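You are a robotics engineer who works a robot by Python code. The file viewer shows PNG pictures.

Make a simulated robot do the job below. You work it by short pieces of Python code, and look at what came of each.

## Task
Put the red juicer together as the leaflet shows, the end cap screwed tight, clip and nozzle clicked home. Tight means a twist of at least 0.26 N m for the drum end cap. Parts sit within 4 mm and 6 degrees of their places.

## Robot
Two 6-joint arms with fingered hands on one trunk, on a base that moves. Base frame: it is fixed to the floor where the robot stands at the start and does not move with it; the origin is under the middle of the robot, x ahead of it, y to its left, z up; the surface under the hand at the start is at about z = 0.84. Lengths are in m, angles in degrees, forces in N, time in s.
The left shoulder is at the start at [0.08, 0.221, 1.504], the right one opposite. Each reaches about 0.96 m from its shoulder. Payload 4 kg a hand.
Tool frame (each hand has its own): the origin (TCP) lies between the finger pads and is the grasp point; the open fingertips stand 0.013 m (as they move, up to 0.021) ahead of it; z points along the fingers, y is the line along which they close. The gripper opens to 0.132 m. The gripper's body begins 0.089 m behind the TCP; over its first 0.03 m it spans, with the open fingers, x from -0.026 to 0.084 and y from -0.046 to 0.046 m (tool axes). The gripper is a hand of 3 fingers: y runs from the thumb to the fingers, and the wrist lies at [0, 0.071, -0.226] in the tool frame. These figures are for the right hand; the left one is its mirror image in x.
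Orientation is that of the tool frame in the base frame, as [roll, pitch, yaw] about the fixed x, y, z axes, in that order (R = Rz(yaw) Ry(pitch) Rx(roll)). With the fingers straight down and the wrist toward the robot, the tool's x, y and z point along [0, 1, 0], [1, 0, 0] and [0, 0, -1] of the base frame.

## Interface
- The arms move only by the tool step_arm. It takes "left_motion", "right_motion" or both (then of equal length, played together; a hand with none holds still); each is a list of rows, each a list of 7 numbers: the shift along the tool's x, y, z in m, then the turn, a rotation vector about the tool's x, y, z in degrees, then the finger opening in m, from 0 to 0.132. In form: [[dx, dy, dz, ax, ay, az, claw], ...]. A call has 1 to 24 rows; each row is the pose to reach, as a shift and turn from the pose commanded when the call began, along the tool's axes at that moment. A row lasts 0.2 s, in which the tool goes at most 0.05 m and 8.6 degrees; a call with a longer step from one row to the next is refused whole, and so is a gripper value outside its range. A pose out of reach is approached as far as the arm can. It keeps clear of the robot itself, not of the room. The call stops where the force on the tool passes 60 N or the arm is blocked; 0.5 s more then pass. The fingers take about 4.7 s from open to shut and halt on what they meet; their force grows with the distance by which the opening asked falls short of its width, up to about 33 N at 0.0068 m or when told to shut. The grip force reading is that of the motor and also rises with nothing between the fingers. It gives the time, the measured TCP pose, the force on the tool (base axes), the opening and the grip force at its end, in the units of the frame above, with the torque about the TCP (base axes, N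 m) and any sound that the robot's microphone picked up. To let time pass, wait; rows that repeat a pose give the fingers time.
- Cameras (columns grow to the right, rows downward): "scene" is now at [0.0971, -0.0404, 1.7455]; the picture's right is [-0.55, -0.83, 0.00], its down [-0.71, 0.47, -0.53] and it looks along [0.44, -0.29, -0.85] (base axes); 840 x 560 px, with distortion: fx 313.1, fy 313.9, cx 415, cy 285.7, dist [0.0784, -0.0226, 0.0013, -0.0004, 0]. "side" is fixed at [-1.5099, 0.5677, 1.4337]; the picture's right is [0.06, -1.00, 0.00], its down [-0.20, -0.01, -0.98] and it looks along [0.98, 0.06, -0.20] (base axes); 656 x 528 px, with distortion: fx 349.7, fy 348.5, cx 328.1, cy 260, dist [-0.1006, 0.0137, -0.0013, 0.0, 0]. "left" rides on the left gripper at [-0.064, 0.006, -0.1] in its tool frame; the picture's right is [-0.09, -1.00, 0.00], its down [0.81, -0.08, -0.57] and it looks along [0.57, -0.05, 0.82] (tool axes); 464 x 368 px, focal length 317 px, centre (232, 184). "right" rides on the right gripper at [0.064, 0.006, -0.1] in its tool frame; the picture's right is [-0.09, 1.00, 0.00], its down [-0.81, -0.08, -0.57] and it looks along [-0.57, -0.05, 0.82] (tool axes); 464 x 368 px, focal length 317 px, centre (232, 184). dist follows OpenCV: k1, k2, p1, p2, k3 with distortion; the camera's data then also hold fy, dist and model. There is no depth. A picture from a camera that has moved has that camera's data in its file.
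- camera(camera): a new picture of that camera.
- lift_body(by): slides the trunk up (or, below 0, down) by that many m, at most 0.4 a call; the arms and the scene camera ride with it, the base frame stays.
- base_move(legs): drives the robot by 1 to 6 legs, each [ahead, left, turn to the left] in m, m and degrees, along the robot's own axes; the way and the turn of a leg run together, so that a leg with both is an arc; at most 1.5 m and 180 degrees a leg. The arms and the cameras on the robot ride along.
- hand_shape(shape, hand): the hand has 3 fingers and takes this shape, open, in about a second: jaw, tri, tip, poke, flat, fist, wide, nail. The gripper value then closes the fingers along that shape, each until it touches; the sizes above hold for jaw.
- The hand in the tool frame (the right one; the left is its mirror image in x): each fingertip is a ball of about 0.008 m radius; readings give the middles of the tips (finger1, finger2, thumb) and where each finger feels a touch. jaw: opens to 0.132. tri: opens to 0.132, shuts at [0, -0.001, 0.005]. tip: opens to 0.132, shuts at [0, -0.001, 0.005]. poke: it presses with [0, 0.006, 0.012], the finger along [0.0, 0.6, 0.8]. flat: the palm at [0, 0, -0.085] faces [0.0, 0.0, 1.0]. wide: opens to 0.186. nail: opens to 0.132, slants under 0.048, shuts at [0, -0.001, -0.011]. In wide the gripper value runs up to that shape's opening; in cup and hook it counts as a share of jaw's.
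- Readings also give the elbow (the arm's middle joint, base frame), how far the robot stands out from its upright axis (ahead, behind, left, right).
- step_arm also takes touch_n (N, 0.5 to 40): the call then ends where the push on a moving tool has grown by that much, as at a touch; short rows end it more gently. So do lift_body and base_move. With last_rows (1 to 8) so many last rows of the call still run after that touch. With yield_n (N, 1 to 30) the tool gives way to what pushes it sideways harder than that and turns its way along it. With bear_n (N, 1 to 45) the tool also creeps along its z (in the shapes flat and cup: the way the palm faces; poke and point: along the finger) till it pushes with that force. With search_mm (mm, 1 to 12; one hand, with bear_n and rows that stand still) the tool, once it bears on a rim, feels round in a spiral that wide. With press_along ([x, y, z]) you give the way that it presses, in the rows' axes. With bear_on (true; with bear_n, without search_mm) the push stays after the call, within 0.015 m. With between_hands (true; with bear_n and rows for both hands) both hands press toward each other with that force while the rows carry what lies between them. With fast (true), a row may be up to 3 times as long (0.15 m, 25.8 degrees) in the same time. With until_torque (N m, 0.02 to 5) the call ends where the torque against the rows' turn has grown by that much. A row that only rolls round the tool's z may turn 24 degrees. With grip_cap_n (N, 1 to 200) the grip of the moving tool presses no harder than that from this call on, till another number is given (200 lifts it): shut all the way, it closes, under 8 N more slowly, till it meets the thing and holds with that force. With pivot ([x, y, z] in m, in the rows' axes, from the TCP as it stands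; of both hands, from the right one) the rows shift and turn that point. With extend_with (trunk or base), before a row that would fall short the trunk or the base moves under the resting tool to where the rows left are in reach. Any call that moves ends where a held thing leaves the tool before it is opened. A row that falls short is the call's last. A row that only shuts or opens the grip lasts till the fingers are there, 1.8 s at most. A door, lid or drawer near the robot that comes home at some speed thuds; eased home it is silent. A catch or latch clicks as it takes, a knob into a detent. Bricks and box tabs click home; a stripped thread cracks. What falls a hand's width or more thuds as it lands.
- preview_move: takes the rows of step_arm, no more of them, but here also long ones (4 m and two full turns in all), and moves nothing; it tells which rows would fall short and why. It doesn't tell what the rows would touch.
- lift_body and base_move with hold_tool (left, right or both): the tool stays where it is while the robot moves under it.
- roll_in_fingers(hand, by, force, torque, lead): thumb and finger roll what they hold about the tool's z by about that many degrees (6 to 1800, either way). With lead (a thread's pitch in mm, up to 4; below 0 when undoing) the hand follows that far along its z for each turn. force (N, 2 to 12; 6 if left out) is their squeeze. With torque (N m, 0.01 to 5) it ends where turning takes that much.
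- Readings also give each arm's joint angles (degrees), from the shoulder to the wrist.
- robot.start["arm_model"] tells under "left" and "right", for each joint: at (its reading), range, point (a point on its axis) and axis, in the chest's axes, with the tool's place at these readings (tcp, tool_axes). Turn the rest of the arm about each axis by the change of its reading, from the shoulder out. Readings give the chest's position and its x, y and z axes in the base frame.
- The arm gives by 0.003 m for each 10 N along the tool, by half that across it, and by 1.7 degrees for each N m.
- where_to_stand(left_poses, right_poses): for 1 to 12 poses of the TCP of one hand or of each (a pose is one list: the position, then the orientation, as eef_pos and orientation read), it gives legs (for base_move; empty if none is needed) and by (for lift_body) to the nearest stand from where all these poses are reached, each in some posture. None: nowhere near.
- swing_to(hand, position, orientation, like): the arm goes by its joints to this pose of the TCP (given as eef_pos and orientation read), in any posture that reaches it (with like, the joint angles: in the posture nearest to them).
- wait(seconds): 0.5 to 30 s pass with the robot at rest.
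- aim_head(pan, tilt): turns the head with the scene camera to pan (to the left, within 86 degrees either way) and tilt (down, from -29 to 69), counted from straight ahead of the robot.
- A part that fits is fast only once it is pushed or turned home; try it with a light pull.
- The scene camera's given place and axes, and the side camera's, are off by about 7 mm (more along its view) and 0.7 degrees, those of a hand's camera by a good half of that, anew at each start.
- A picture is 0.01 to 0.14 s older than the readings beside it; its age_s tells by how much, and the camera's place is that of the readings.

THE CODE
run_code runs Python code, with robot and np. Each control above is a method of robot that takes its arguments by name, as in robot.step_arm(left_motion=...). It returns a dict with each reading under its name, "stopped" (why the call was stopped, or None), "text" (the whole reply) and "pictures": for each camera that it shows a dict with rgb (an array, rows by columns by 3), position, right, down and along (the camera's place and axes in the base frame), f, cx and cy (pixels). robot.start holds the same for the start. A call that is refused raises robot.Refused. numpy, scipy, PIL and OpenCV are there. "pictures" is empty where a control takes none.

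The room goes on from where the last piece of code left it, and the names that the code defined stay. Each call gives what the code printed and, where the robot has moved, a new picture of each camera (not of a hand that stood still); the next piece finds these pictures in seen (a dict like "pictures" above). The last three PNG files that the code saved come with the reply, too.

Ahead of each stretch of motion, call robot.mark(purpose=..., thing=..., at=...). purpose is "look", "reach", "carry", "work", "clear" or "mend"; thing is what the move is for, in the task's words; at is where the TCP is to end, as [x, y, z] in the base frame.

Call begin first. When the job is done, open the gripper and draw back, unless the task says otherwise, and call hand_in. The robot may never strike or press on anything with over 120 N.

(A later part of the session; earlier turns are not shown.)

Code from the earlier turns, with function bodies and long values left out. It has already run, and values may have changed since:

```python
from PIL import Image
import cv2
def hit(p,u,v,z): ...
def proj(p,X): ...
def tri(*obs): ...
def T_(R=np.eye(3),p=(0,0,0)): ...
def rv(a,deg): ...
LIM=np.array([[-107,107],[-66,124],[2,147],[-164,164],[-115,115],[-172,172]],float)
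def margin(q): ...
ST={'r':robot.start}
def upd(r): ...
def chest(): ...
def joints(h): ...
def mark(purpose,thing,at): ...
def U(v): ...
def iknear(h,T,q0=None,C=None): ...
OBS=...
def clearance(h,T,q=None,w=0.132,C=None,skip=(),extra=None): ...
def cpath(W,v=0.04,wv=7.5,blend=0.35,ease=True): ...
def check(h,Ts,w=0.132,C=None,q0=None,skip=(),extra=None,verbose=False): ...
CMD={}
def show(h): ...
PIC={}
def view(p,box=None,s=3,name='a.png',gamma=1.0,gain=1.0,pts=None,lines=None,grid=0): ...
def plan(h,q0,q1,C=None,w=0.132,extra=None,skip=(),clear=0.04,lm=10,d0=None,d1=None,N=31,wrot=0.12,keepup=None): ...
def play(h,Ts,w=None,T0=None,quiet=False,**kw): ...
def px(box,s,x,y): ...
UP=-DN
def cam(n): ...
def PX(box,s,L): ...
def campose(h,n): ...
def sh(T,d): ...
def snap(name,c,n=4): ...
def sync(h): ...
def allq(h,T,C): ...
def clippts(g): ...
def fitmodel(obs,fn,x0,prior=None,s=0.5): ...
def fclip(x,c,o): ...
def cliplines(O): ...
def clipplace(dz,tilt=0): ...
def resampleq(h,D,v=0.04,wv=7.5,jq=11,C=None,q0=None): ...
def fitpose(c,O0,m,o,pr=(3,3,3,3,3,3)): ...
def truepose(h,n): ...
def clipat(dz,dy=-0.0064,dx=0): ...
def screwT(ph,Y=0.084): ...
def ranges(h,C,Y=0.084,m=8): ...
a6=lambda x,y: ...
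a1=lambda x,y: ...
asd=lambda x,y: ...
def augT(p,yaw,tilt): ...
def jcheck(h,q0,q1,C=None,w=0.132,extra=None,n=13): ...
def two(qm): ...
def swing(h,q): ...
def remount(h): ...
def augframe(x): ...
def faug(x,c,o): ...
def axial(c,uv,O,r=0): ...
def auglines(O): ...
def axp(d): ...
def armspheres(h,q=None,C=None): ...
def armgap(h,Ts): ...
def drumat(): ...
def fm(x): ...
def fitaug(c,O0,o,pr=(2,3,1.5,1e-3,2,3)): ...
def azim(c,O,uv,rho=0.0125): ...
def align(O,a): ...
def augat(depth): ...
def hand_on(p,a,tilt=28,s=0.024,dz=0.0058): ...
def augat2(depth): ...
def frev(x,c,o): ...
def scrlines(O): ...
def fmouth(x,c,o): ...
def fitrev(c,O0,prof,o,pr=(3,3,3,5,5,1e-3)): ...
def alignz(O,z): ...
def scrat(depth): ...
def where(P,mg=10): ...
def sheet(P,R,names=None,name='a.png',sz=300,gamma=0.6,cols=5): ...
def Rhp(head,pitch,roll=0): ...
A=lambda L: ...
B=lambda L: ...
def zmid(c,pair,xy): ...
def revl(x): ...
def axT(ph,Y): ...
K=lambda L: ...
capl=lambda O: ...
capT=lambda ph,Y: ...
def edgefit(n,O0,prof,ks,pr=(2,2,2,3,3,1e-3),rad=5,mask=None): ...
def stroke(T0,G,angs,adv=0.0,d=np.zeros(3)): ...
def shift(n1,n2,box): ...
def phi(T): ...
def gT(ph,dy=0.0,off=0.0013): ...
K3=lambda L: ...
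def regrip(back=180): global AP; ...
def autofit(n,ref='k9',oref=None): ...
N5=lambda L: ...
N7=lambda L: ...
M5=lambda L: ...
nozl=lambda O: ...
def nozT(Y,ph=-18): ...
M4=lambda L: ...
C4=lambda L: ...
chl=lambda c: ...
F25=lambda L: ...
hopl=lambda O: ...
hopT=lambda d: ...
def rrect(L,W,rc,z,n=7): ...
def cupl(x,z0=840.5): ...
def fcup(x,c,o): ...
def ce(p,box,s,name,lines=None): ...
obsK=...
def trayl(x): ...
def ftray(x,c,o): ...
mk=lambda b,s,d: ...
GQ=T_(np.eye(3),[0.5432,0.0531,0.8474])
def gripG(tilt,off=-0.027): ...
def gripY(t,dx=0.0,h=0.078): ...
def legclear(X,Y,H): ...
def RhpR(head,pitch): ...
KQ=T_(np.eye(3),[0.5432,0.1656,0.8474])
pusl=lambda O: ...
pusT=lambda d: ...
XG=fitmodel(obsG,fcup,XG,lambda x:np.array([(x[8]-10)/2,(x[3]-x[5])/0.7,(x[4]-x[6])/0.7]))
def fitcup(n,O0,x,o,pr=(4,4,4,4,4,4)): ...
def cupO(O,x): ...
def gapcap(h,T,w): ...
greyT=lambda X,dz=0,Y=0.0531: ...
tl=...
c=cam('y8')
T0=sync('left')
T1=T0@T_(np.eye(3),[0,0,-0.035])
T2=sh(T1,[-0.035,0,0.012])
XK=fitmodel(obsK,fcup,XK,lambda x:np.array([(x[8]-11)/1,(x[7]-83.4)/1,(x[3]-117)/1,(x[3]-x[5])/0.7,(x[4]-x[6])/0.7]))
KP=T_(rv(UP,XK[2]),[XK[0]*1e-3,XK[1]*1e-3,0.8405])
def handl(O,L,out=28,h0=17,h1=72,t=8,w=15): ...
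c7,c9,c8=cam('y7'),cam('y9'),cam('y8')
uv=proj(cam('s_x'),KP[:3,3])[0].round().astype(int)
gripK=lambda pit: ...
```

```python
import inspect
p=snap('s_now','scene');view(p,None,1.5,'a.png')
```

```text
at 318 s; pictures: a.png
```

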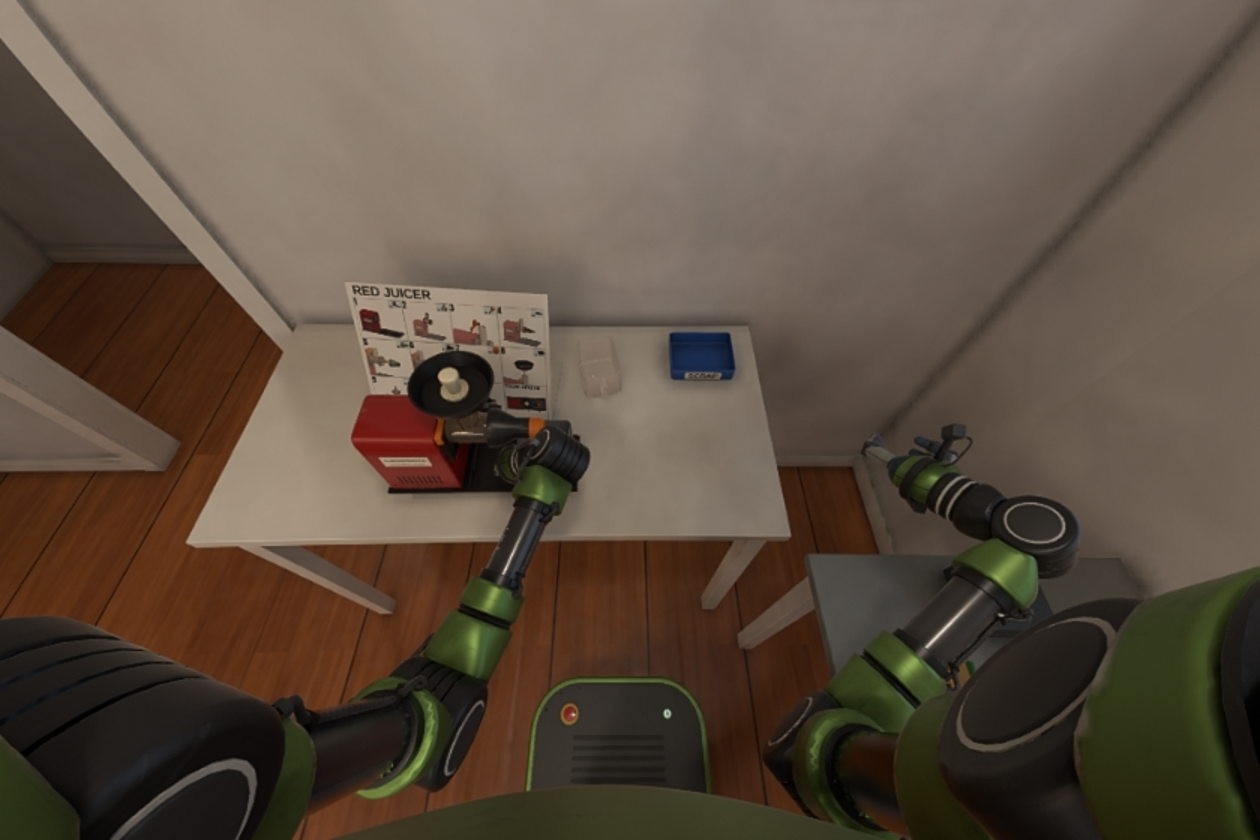

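```python
C0=chest();print(C0.round(3));C1=sh(C0,[0,0,-0.21])
TLp=T_(rv(UP,30)@gripY(35)[:3,:3],[0.28,0.42,1.17])
print(allq('left',TLp,C0))
qL0=joints('left');qL1=iknear('left',TLp,qL0);print(qL0,qL1.round(0))
DL=plan('left',qL0,qL1,w=0.13,clear=0.05,d0=[-0.8,0,0.6]);TsL=resampleq('left',DL)
check('left',TsL,0.13,verbose=True)
G=KP@gripK(28);Gpre=G@T_(np.eye(3),[0,0,-0.07])
print('pre',Gpre[:3,3],allq('right',Gpre,C1),allq('right',G,C1))
TRp=sh(Gpre,[0,0,0.21]);qR0=joints('right');qR1=iknear('right',TRp,qR0);print(qR0,qR1.round(0))
DR=plan('right',qR0,qR1,w=0.05,clear=0.05);TsR=resampleq('right',DR)
check('right',TsR,0.05,verbose=True)
print(clearance('right',Gpre,qR1,0.05,C1),clearance('right',G,iknear('right',G,qR1,C1),0.05,C1,skip=('clear',)))
print(clearance('left',sh(TLp,[0,0,-0.21]),qL1,0.13,C1))
```

```text
[[ 1.     0.004  0.001 -0.065]
 [-0.004  1.    -0.001 -0.105]
 [-0.001  0.001  1.     1.55 ]
 [ 0.     0.     0.     1.   ]]
[[43, -11, 138, -32, -86, -100], [43, -11, 138, 148, 86, 80]]
[-19.8   0.5  95.8 -44.8 -91.7 -65.2] [  43.  -11.  138.  -32.  -86. -100.]
0 [0.4443 0.0593 0.9789] [-20.  -1. 100. -45. -94. -66.] (0.0453, 'grey', 0)
1 [0.4256 0.0852 0.9965] [-17.  -4. 106. -45. -97. -68.] (0.0602, 'hopper', 13)
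2 [0.4163 0.1194 1.0076] [-12.  -5. 109. -44. -98. -71.] (0.061, 'hopper', 9)
3 [0.4087 0.1545 1.0176] [ -7.  -6. 111. -45. -99. -75.] (0.0503, 'hopper', 6)
4 [0.4002 0.1888 1.0291] [  -3.   -6.  113.  -45. -100.  -78.] (0.0504, 'hopper', 3)
5 [0.3898 0.2218 1.0429] [   2.   -6.  116.  -46. -101.  -82.] (0.0506, 'hopper', 3)
6 [0.3785 0.2547 1.0561] [   8.   -6.  118.  -46. -101.  -85.] (0.0553, 'hopper', 3)
7 [0.3679 0.2884 1.0676] [  13.   -5.  119.  -46. -101.  -88.] (0.0603, 'hopper', 0)
8 [0.3586 0.3227 1.0788] [  18.   -3.  119.  -47. -102.  -92.] (0.0635, 'hopper', 0)
9 [0.3493 0.356  1.0924] [  23.   -1.  119.  -47. -102.  -95.] (0.0799, 'hopper', 0)
10 [0.3344 0.3853 1.1095] [  28.   -1.  122.  -45. -100.  -97.] (0.1085, 'hopper', 0)
11 [0.3126 0.4061 1.1309] [ 34.  -5. 128. -40. -94. -99.] (0.1384, 'hopper', 0)
12 [0.2909 0.4171 1.156 ] [ 40.  -9. 135. -35. -89. -99.] (0.1629, 'hopper', 0)
13 [0.2805 0.4201 1.1703] [  43.  -11.  138.  -32.  -86. -100.] (0.1749, 'hopper', 0)
rows 14 margin (8.7, 13) clear (0.0453, 'grey', 0, 0) max joint step 6.7 end [  43.  -11.  138.  -32.  -86. -100.]
pre [ 0.6547 -0.0872  0.9246] [[-16, 16, 87, 50, -52, 56], [-16, 16, 87, -130, 52, -124]] [[-15, 26, 66, 57, -46, 44], [-15, 26, 66, -123, 46, -136]]
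[ 49.6  -5.7 115.8  62.9 -91.4  45.5] [-16.  16.  87.  50. -52.  56.]
0 [ 0.4325 -0.5415  1.1275] [ 47.  -6. 116.  63. -90.  46.] (0.1445, 'table2', 4)
1 [ 0.4501 -0.5083  1.1275] [ 42.  -7. 116.  62. -88.  47.] (0.1554, 'table2', 4)
2 [ 0.4674 -0.4751  1.1276] [ 36.  -7. 116.  62. -85.  48.] (0.1653, 'table2', 7)
3 [ 0.4849 -0.4419  1.1276] [ 31.  -7. 116.  61. -82.  49.] (0.1766, 'table2', 21)
4 [ 0.5022 -0.4086  1.1279] [ 26.  -6. 115.  60. -79.  50.] (0.1801, 'table2', 21)
5 [ 0.5192 -0.3752  1.1283] [ 21.  -5. 114.  60. -76.  51.] (0.1828, 'table2', 20)
6 [ 0.5358 -0.3416  1.1288] [ 15.  -4. 112.  59. -73.  52.] (0.1833, 'table2', 19)
7 [ 0.5524 -0.3079  1.1292] [ 10.  -2. 110.  58. -70.  52.] (0.183, 'table2', 19)
8 [ 0.5689 -0.2743  1.1297] [  6.  -0. 108.  56. -68.  53.] (0.1841, 'table2', 19)
9 [ 0.585  -0.2404  1.1304] [  1.   2. 105.  55. -65.  54.] (0.1872, 'table2', 19)
10 [ 0.6007 -0.2064  1.1314] [ -3.   5. 102.  54. -62.  54.] (0.1924, 'table2', 19)
11 [ 0.6163 -0.1723  1.1323] [ -7.   8.  98.  53. -59.  55.] (0.2, 'table2', 19)
12 [ 0.6321 -0.1383  1.1332] [-11.  11.  94.  52. -56.  55.] (0.1809, 'leaf3', 2)
13 [ 0.6476 -0.1042  1.1343] [-14.  14.  89.  51. -53.  56.] (0.1459, 'leaf3', 2)
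14 [ 0.6547 -0.0868  1.1352] [-16.  16.  87.  50. -52.  56.] (0.1291, 'leaf3', 2)
rows 15 margin (24.9, 0) clear (0.1291, 'leaf3', 2, 14) max joint step 5.4 end [-16.  16.  87.  50. -52.  56.]
(0.0256, 'clear', 0) (0.0298, 'table', 1)
(0.1152, 'table', 1)
at 318 s; pictures: none, as the robot has not moved
```

```python
TLp=T_(rv(UP,30)@gripY(35)[:3,:3],[0.29,0.43,1.15]);qL1=iknear('left',TLp,qL0)
DL=plan('left',qL0,qL1,w=0.13,clear=0.07,d0=[-0.8,0,0.6]);TsL=resampleq('left',DL)
q=check('left',TsL,0.13)
assert margin(q)>7
mark('clear','grey cup',TLp[:3,3]);r=play('left',TsL,0.13)
print(chest()[:3,3])
```

```text
rows 14 margin (12.9, 13) clear (0.045, 'grey', 0, 0) max joint step 7.3 end [ 43. -10. 134. -33. -83. -98.]
left t 321.6 stopped: None | p [0.2948 0.4317 1.1519] z [ 0.499  0.285 -0.818] y [ 0.495 -0.869 -0.   ] | F [-0.8  0.8 -0.1] M [-0.01  0.02  0.  ] w 0.1313 g 0.1 q [ 43.4  -9.4 134.2 -31.8 -83.4 -98.7]
   > left joints allow a turn about the tool's z of: [60.0, -40.0]
   err [4.3 1.7 1.6] [-0.11  0.03 -0.4 ]
[-0.0654 -0.1052  1.5491]
at 322 s; pictures: scene, left, side
```

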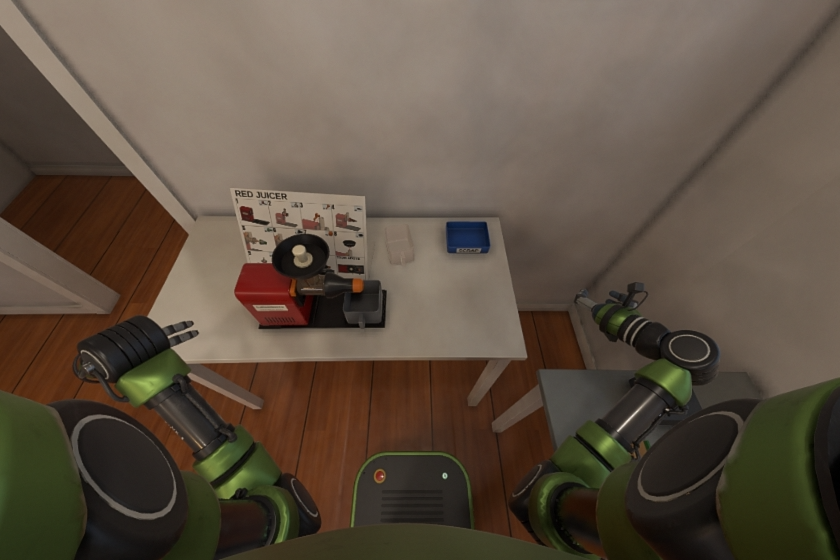

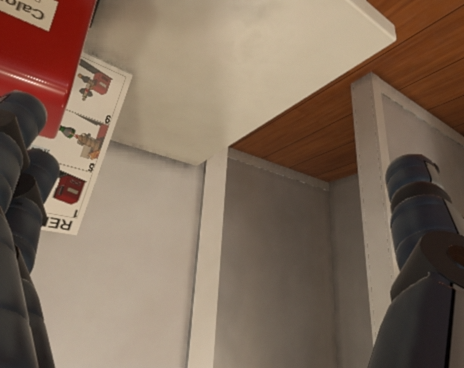

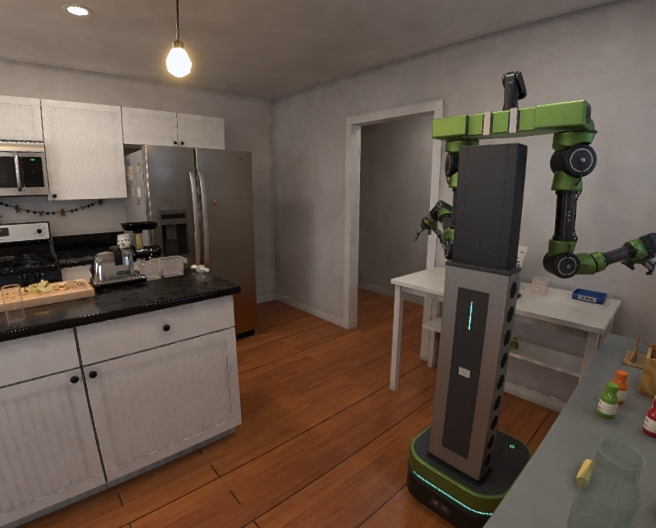

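```python
CMD['right']=None;sync('right')
TRp=sh(Gpre,[0,0,0.215]);qR0=joints('right');qR1=iknear('right',TRp,qR0)
DR=plan('right',qR0,qR1,w=0.05,clear=0.05);TsR=resampleq('right',DR)
q=check('right',TsR,0.05);print(armgap('right',TsR))
mark('reach','clear cup',G[:3,3]);r=play('right',TsR,0.05)
if not r['bad']:
    r=upd(robot.lift_body(by=-0.21));CMD.clear();show('right');show('left');print(chest()[:3,3])
    p=snap('k_pre','right');print(campose('right','k_pre')[:3,3])
    view(p,None,2.5,'a.png');ce(p,(0,0,464,368),2.5,'b.png',lines=cupl(XK))
```

```text
rows 15 margin (24.9, 0) clear (0.13, 'leaf3', 2, 14) max joint step 5.4 end [-16.  16.  88.  49. -52.  57.]
[0.302, 0.301, 0.301, 0.302, 0.302, 0.302, 0.302, 0.302, 0.302, 0.302, 0.302, 0.301, 0.298, 0.294, 0.292]
right t 325.7 stopped: None | p [ 0.6529 -0.0869  1.1417] z [ 0.866  0.182 -0.466] y [ 0.207 -0.978  0.002] | F [ 0.5  0.8 -0.4] M [-0.03  0.01 -0.01] w 0.05 g 0.0 q [-15.9  15.2  89.4  48.4 -52.6  57.7]
   > right joints allow a turn about the tool's z of: [60.0, -270.0]
   err [-1.8 -0.1  1.5] [-0.18 -0.05  0.  ]
right t 328.8 stopped: None | p [ 0.6522 -0.0867  0.9312] z [ 0.866  0.182 -0.466] y [ 0.207 -0.978  0.002] | F [-0.8  1.2  0.9] M [-0.01  0.02  0.01] w 0.05 g 0.0 q [-15.9  15.2  89.6  48.3 -52.8  57.9]
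left t 328.8 stopped: None | p [0.2945 0.4336 0.9433] z [ 0.499  0.286 -0.818] y [ 0.496 -0.868 -0.001] | F [ 0.1 -0.4  0.2] M [ 0.04 -0.    0.  ] w 0.1313 g 0.1 q [ 43.5  -9.4 134.5 -31.8 -83.5 -98.9]
[-0.0652 -0.1039  1.3395]
[ 0.6532 -0.087   0.932 ]
at 329 s; pictures: scene, right, left, side, a.png, b.png
```

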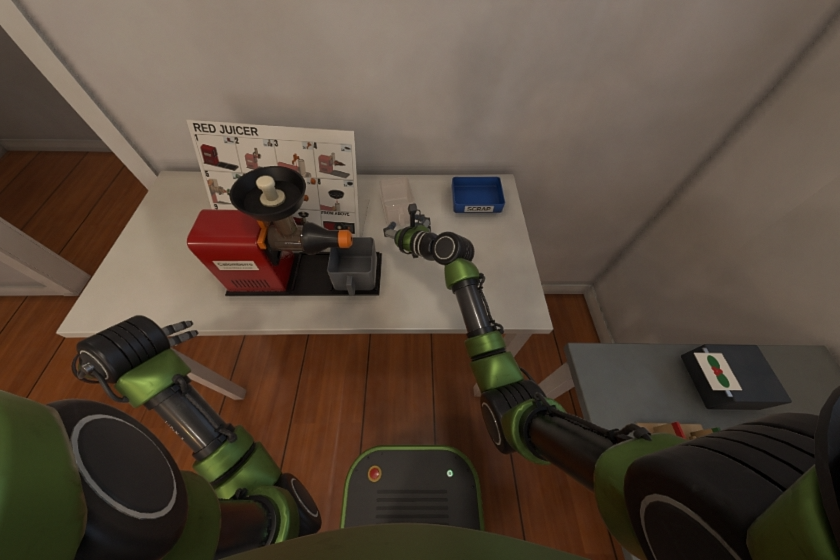

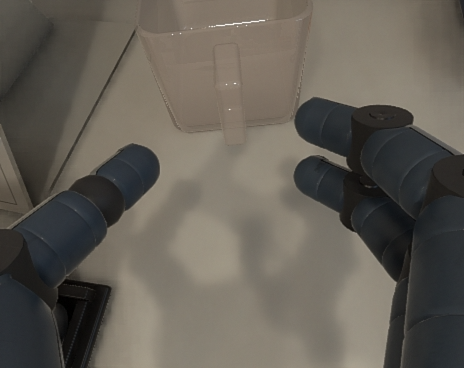

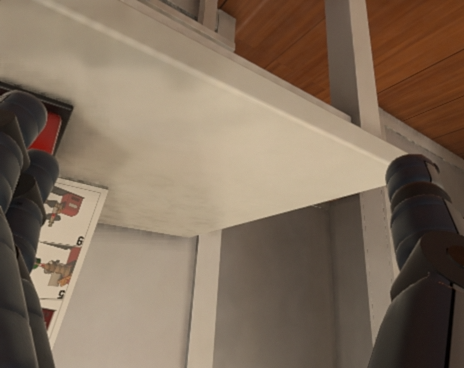

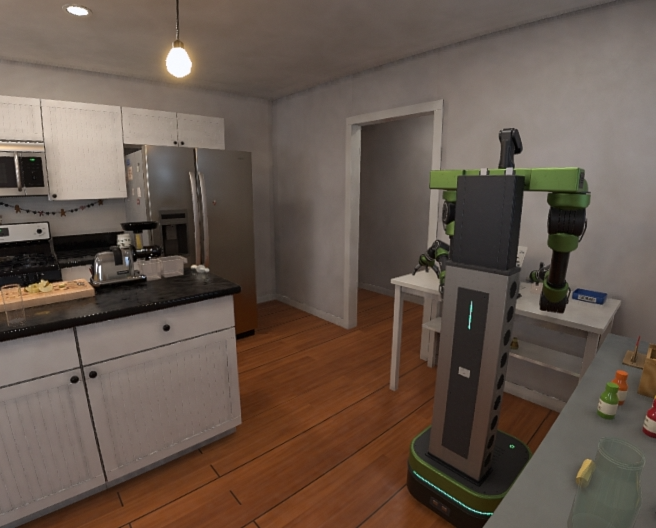

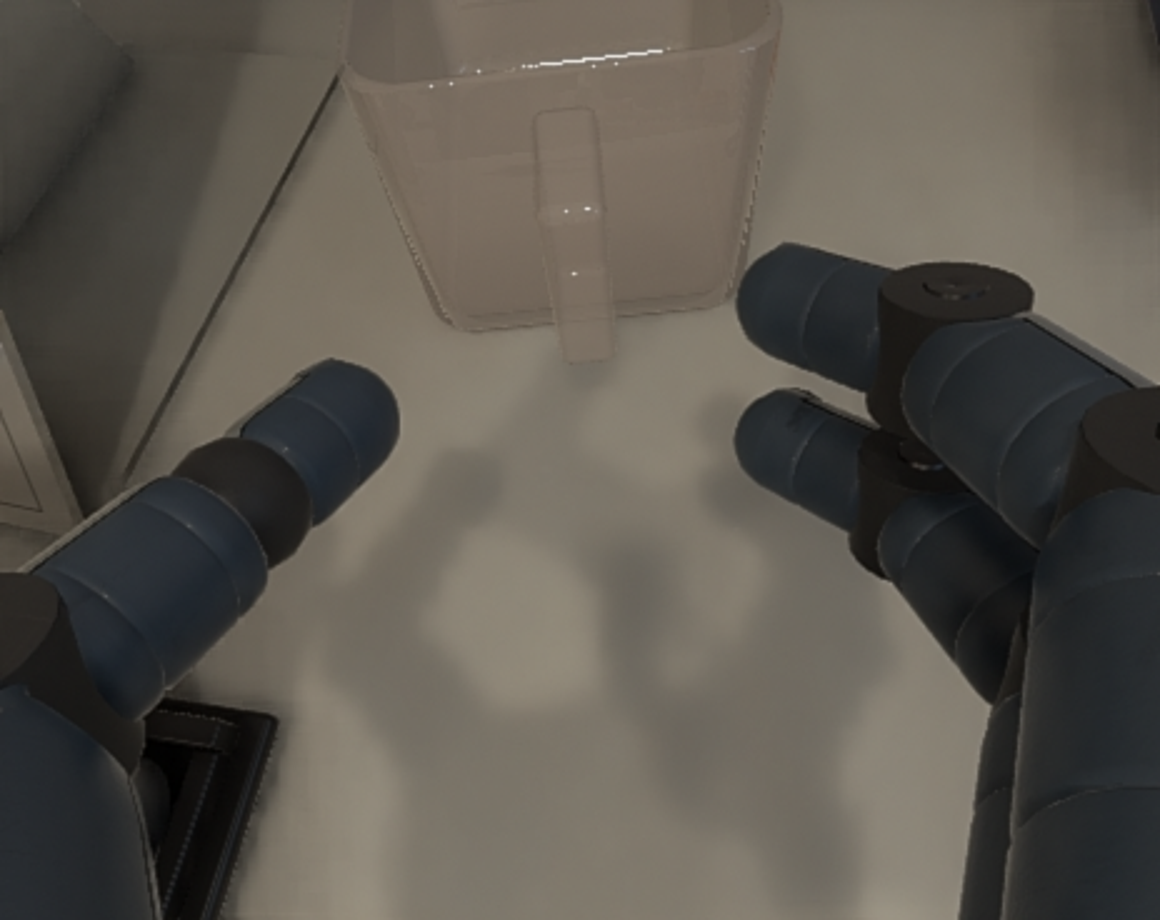

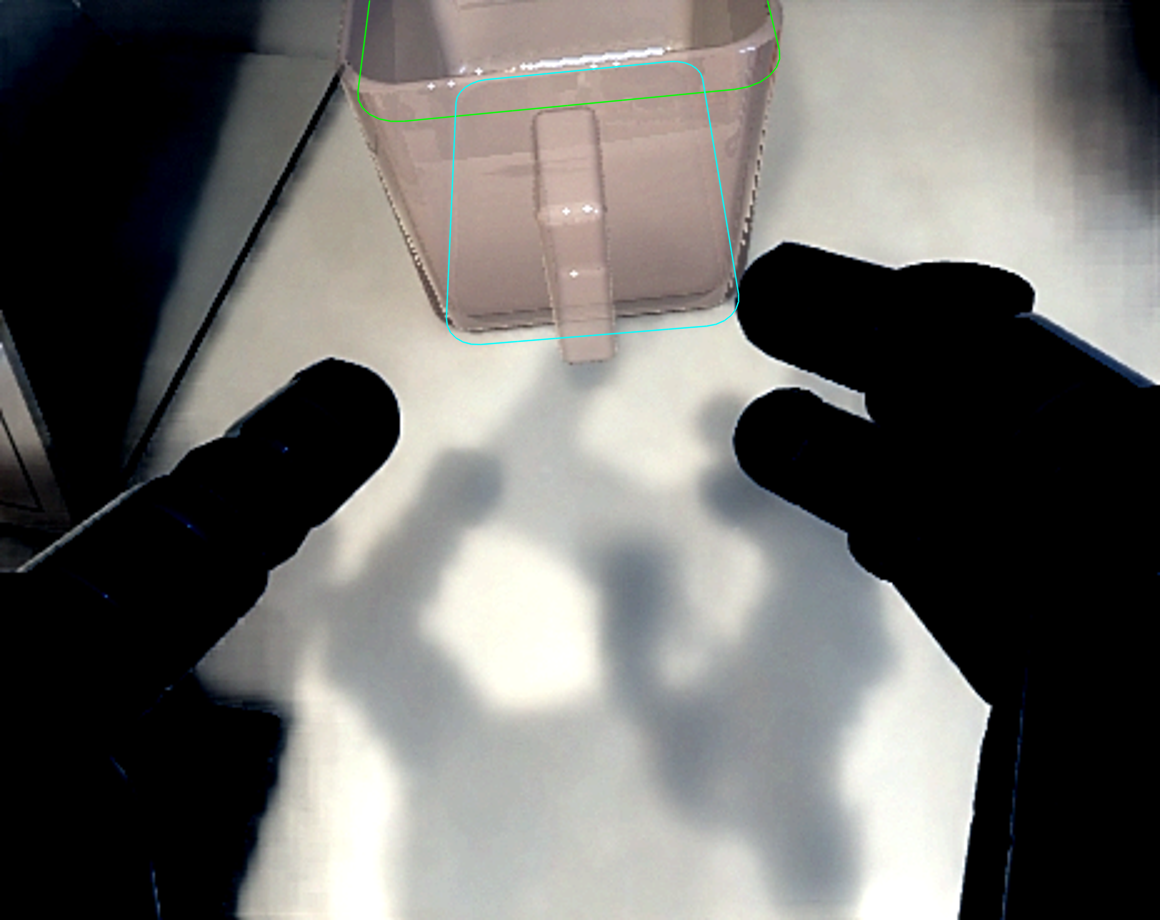

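```python
p=cam('k_pre');ce(p,(120,0,330,160),6,'a.png');view(p,(120,0,330,160),6,'b.png',gamma=0.8)
print(obsK.keys(), XG)
```

```text
dict_keys(['d8', 's_j', 'v1', 'v0']) [863.8327 583.9518  -0.8963 116.5747 110.761  116.0983 109.6336  83.3362  11.6293]
at 329 s; pictures: a.png, b.png
```

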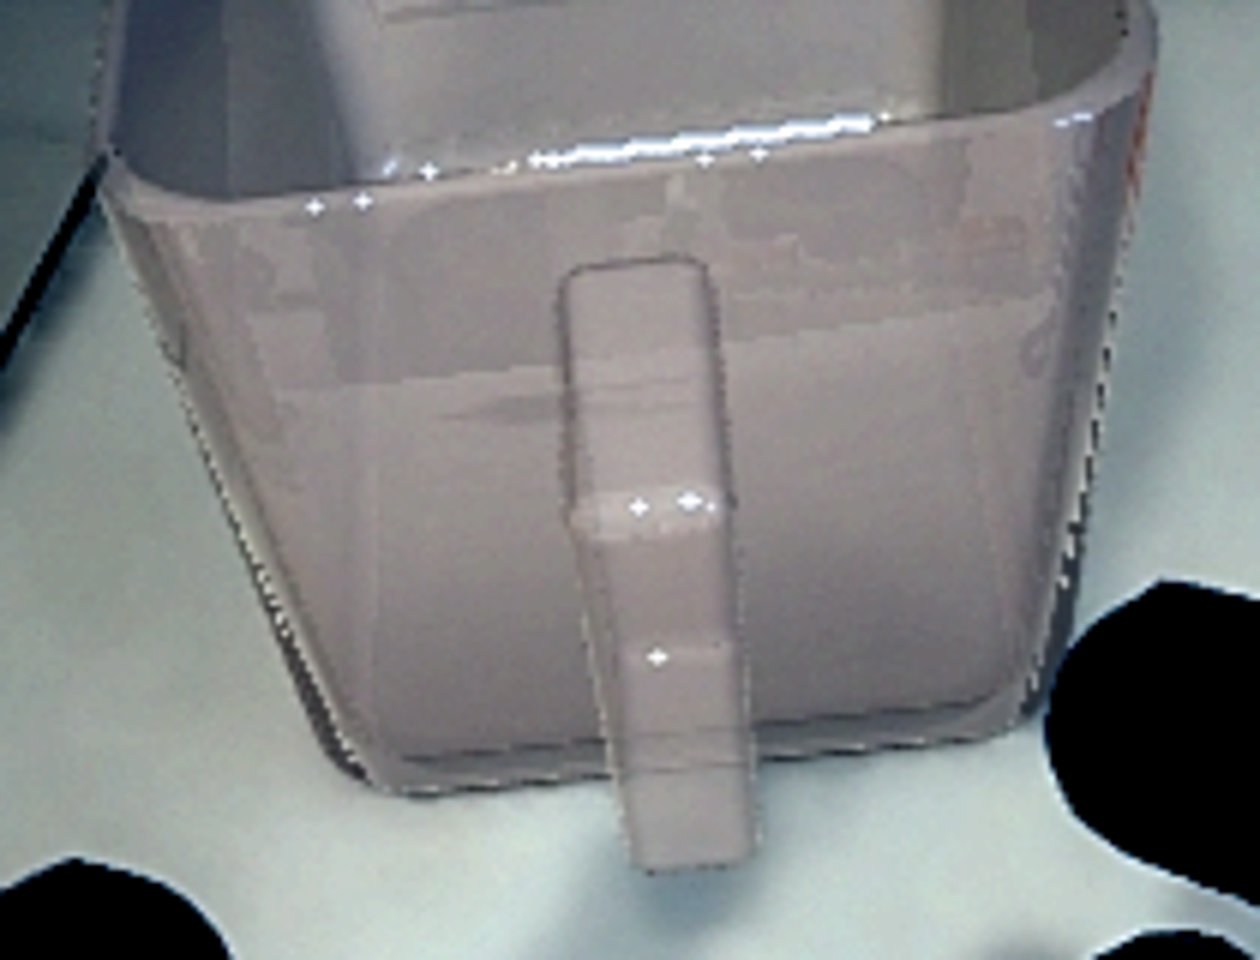

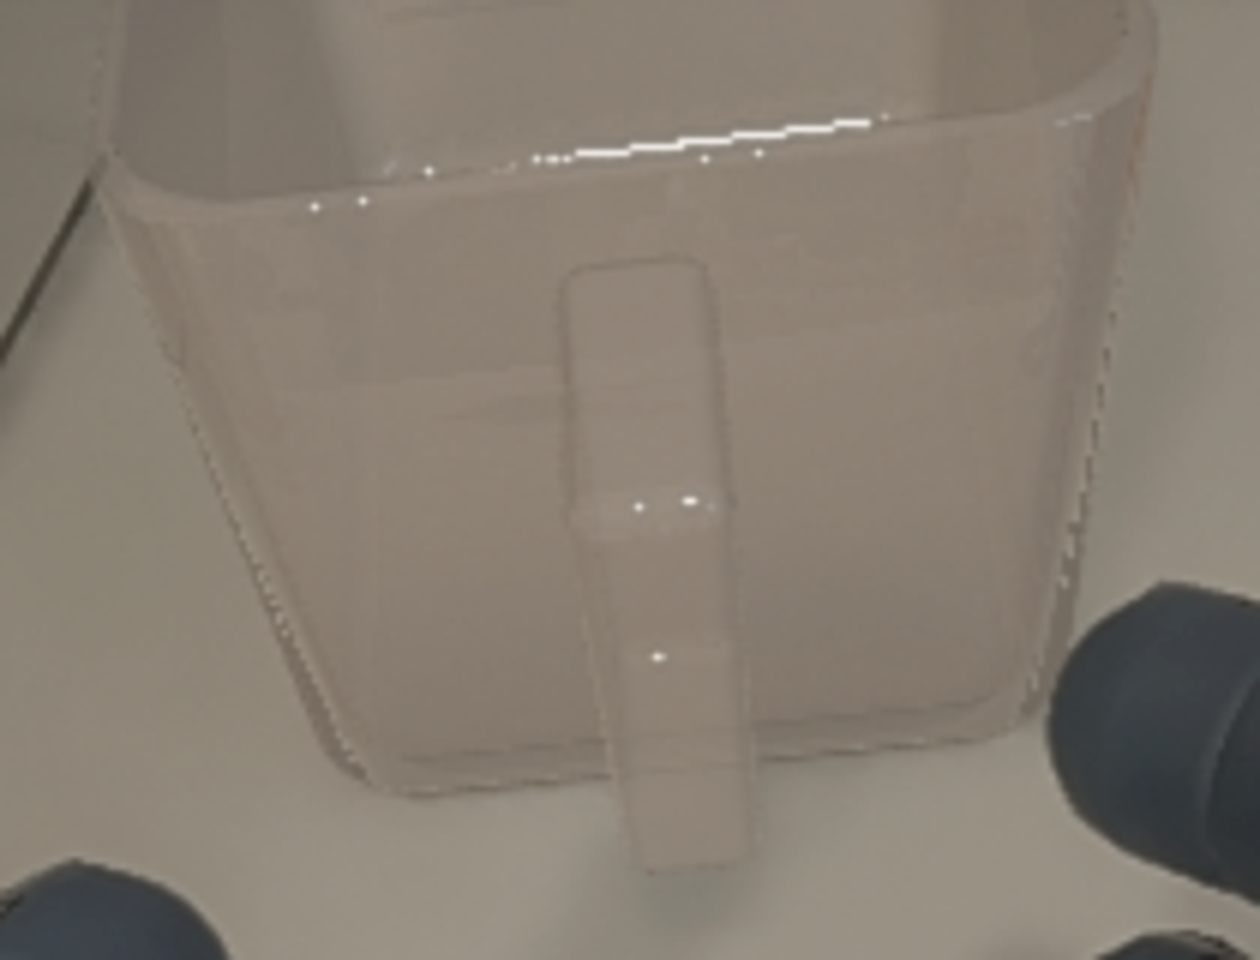

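```python
B=(120,0)
oK={0:PX(B,6,[(103,40),(93,140),(118,198),(200,222),(315,213),(500,188),(705,163),(900,143),(1060,126),(1140,85),(1158,35)]),
    1:PX(B,6,[(365,786),(420,796),(520,786),(600,777),(800,757),(900,748),(985,738),(1030,718)])}
obsK2=dict(obsK);obsK2['k_pre']=oK
XK2=fitmodel(obsK2,fcup,XK)
XK3=fitmodel({'k_pre':oK},fcup,XK2,prior=lambda x:np.array([(x[3]-117)/.3,(x[5]-116.5)/.3,(x[7]-83.3)/1.5,(x[4]-x[6]-1)/1]))
def poseK(x): return T_(rv(UP,x[2]),[x[0]*1e-3,x[1]*1e-3,0.8405])
ce(p,(120,0,330,160),6,'a.png',lines=cupl(XK3)+handl(poseK(XK3),XK3[3],28,27,70,0,13))
print(list(PIC)[-30:])
s=snap('s_low','scene');view(s,(300,170,440,310),7,'b.png',gamma=0.8,lines=cupl(XK3))
```

```text
[794.29 -58.39  12.03 119.3   91.99 120.85  88.77  80.52  10.88] 
+- [0.77 0.39 0.2  0.57 0.41 1.37 0.89 0.52 0.54] max res px 2.6 nz 1.79
[793.97 -58.58  12.35 117.02  93.22 116.48  92.07  82.06  11.88] 
+- [0.78 0.63 0.28 0.3  0.53 0.3  1.02 0.32 0.69] max res px 0.5 nz 0.05
['s_s', 's_t', 's_u', 'u0', 'v0', 'u1', 'u2', 'u3', 'u4', 's_v', 'u5', 's_w', 'y0', 'v1', 's_x', 'y1', 'y2', 'y3', 'y4', 's_y', 'y5', 's_z', 'y6', 's_z2', 'y7', 'y8', 's_z3', 'y9', 's_now', 'k_pre']
at 329 s; pictures: a.png, b.png
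```

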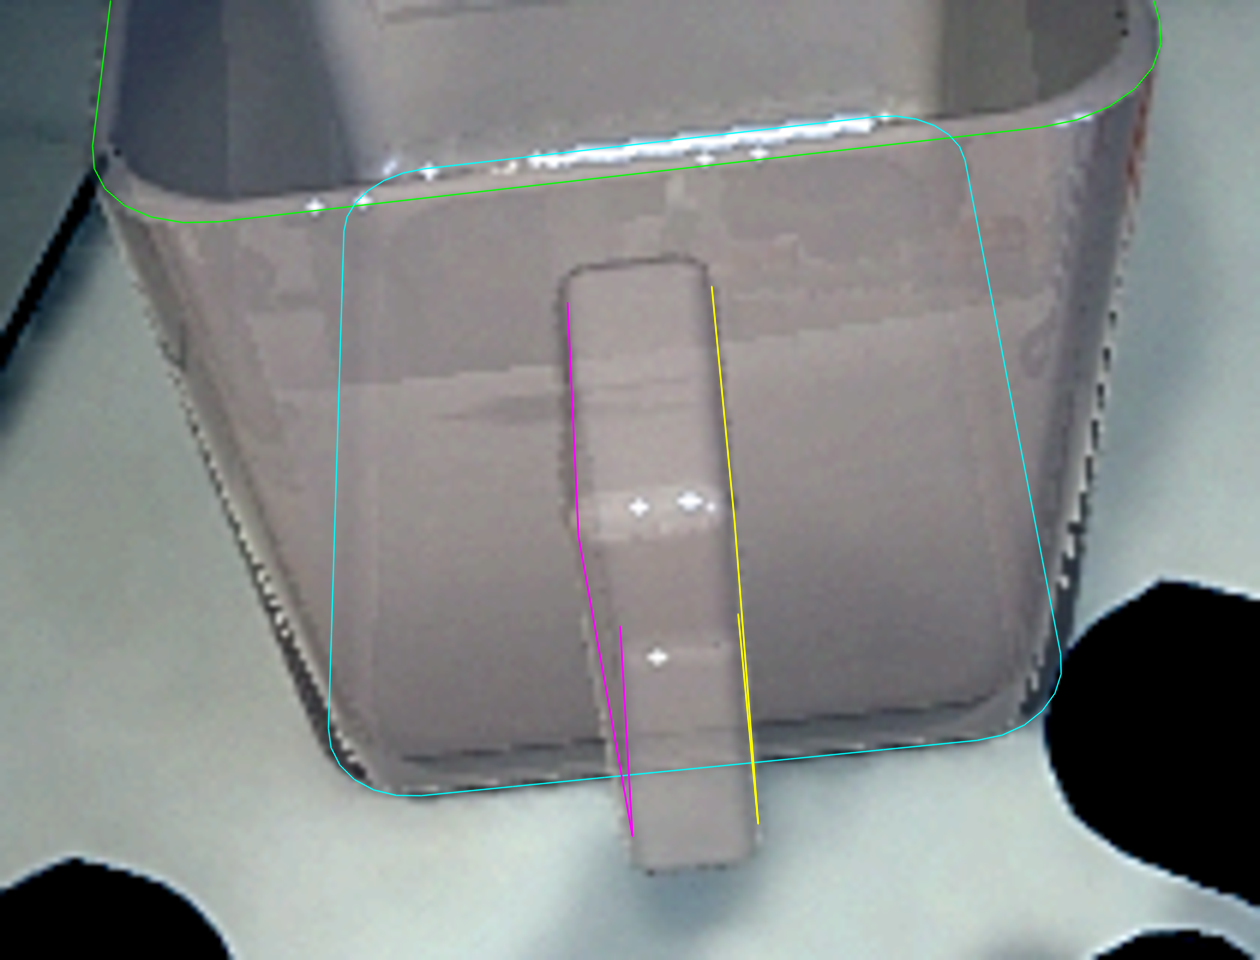

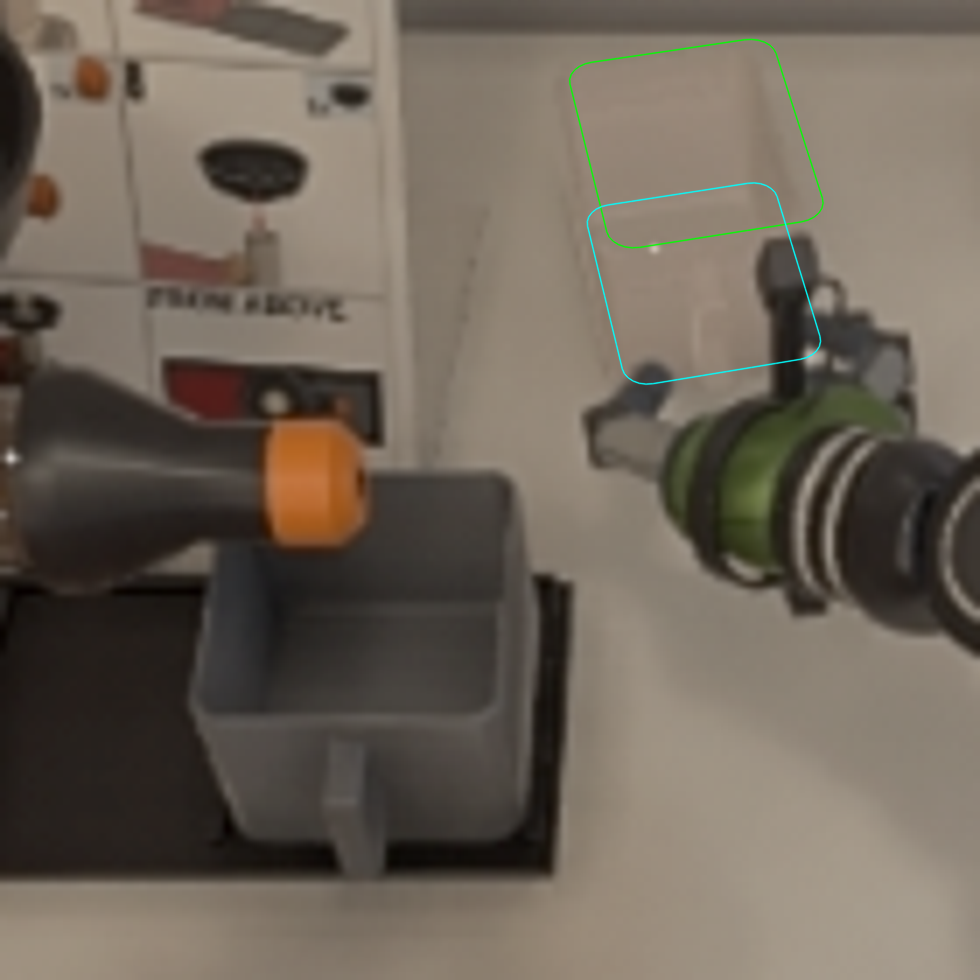

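```python
KP=poseK(XK3)
def crop_at(n,P,half=0.06,S=420,boost=True):
    c=cam(n);uv=proj(c,np.array([P]))[0];d=(P-c['position'])@c['along'];h=max(12,int(317*half/d))
    if d<=0 or not(0<uv[0]<c['rgb'].shape[1] and 0<uv[1]<c['rgb'].shape[0]): return None
    im=Image.fromarray(c['rgb']).crop((int(uv[0])-h,int(uv[1])-h,int(uv[0])+h,int(uv[1])+h)).resize((S,S),Image.BICUBIC)
    a=np.array(im).astype(float);a=np.clip((a-np.median(a,(0,1)))*3+130,0,255).astype(np.uint8)
    cv2.putText(a,n,(5,25),0,0.8,(255,255,0),2);return a
Ph=(KP@[-0.073,0,0.047,1])[:3];L=[]
for n in PIC:
    c=cam(n);v=U(c['position']-Ph);a=crop_at(n,Ph)
    if a is not None: L.append((abs(v@KP[:3,1])/np.linalg.norm(c['position']-Ph),n,a))
L.sort(key=lambda t:-t[0]);print([(round(a,2),n) for a,n,_ in L[:10]])
Image.fromarray(np.vstack([np.hstack([l[2] for l in L[:3]]),np.hstack([l[2] for l in L[3:6]])])).save('a.png')
Pg=(poseK(XG)@[-0.073,0,0.047,1])[:3];L=[]
for n in PIC:
    c=cam(n);v=U(c['position']-Pg);a=crop_at(n,Pg)
    if a is not None and list(PIC).index(n)<list(PIC).index('y3'): L.append((abs(v[1])/np.linalg.norm(c['position']-Pg),n,a))
L.sort(key=lambda t:-t[0]);print([(round(a,2),n) for a,n,_ in L[:10]])
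Image.fromarray(np.vstack([np.hstack([l[2] for l in L[:3]]),np.hstack([l[2] for l in L[3:6]])])).save('b.png')
```

```text
[(np.float64(2.55), 'c2'), (np.float64(1.69), 'c1'), (np.float64(1.55), 'y8'), (np.float64(1.53), 'y6'), (np.float64(1.42), 'y5'), (np.float64(1.36), 'd8'), (np.float64(1.3), 'w7'), (np.float64(1.3), 'w8'), (np.float64(1.3), 'w9'), (np.float64(1.3), 'w10')]
[(np.float64(4.09), 'g2'), (np.float64(4.05), 'g3'), (np.float64(2.74), 'g1'), (np.float64(1.35), 'k11'), (np.float64(1.35), 'd7'), (np.float64(1.34), 'c8'), (np.float64(1.31), 'k10'), (np.float64(1.31), 'k8'), (np.float64(1.31), 'a11'), (np.float64(1.3), 'k5')]
at 329 s; pictures: a.png, b.png
```

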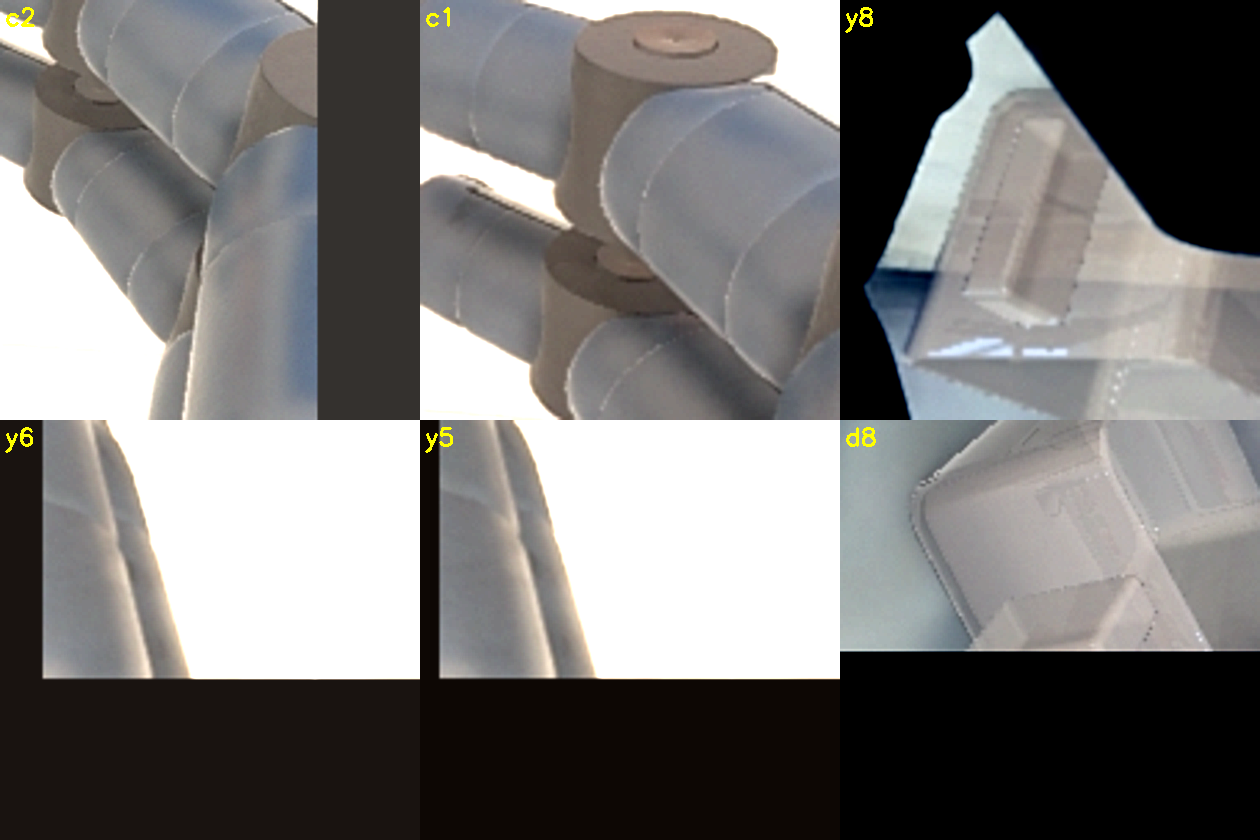

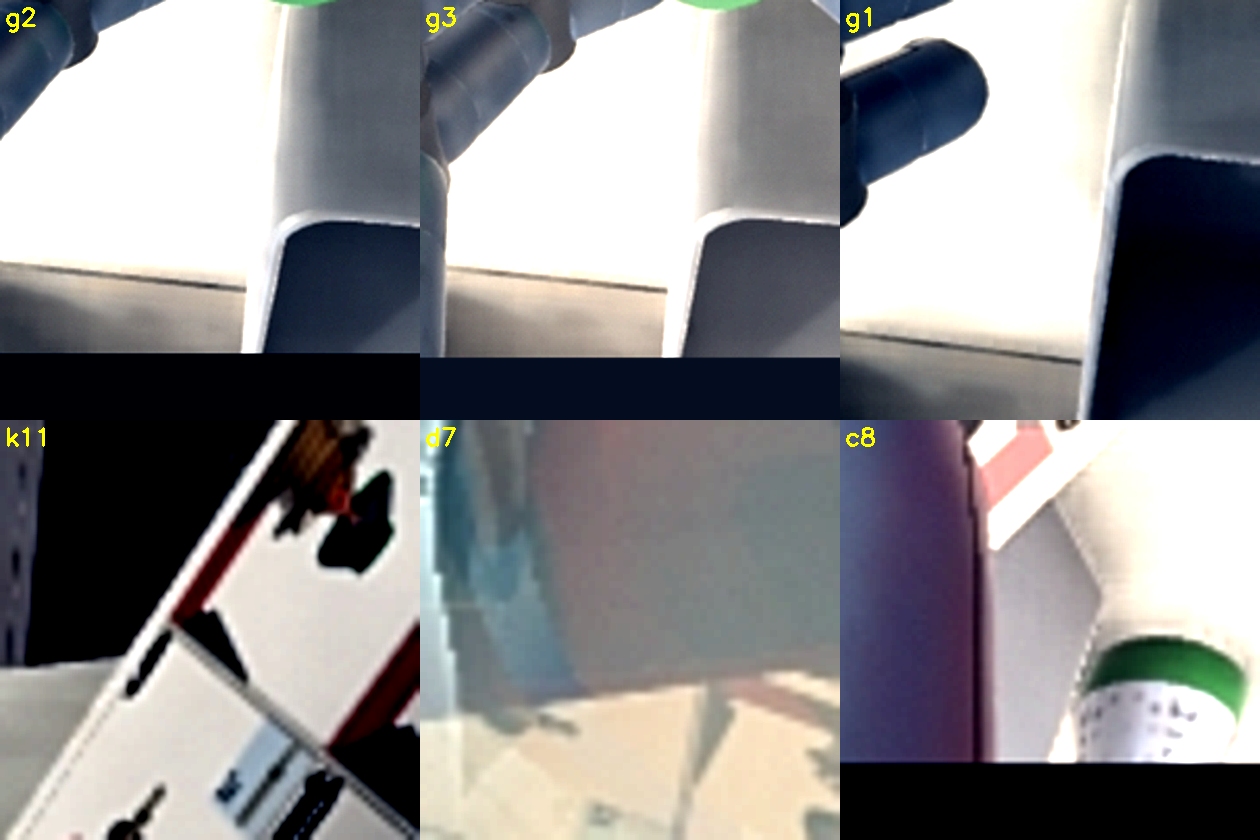

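```python
print(ST['r']['right_fingertips'])
gripK=lambda pit:T_(RhpR(0,pit),[-0.0745,0,0.048])@T_(np.eye(3),[0,0,-0.0048])
def cupW(X,Y,z,yaw): return T_(rv(UP,yaw),[X,Y,z])
WK=[sh(KP,[0,0,0.02]),cupW(0.68,-0.095,0.875,8),cupW(0.46,-0.10,0.875,12),cupW(0.365,-0.02,0.875,18),cupW(0.365,0.10,0.872,12),cupW(0.395,0.1656,0.866,0),cupW(0.47,0.1656,0.855,0),KQ]
for pit in (22,25,28):
    g=gripK(pit);q=joints('right');out=[]
    for W in [KP]+WK:
        q=iknear('right',W@g,q);out.append((round(margin(q)),q.round(0).astype(int).tolist()))
    print(pit,out)
print(LIM)
view(cam('y8'),None,2.5,'a.png',gamma=0.7,lines=cupl(XK3)+handl(KP,117,28,22,73,0,13))
```

```text
[[0.0128, 0.0329, 0.0054], [-0.0124, 0.0332, 0.0051], [-0.0008, -0.0332, 0.0043]]
22 [(62, [-15, 25, 64, 66, -42, 32]), (66, [-15, 25, 68, 63, -44, 37]), (49, [-17, 5, 98, 49, -44, 54]), (20, [-28, -27, 127, 45, -37, 57]), (18, [-55, -31, 129, 12, -25, 92]), (33, [-73, -11, 114, -33, -35, 138]), (14, [-77, 8, 93, -52, -44, 158]), (20, [-68, 11, 87, -46, -35, 152]), (27, [-60, 16, 78, -38, -27, 145])]
25 [(63, [-15, 26, 65, 62, -44, 38]), (66, [-15, 26, 68, 59, -46, 42]), (49, [-17, 6, 98, 46, -47, 59]), (19, [-27, -26, 128, 42, -41, 63]), (16, [-54, -31, 131, 13, -30, 93]), (32, [-73, -10, 115, -27, -38, 135]), (16, [-76, 8, 95, -47, -45, 156]), (23, [-67, 11, 88, -40, -37, 149]), (32, [-59, 17, 80, -32, -30, 140])]
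28 [(63, [-15, 27, 65, 58, -47, 43]), (67, [-15, 27, 69, 56, -48, 47]), (48, [-17, 7, 99, 44, -51, 63]), (18, [-27, -25, 129, 40, -45, 67]), (15, [-53, -30, 132, 14, -34, 94]), (30, [-72, -10, 117, -23, -41, 132]), (19, [-76, 8, 96, -42, -47, 153]), (26, [-67, 12, 89, -35, -39, 146]), (35, [-59, 17, 81, -27, -32, 137])]
[[-107.  107.]
 [ -66.  124.]
 [   2.  147.]
 [-164.  164.]
 [-115.  115.]
 [-172.  172.]]
at 329 s; pictures: a.png
```

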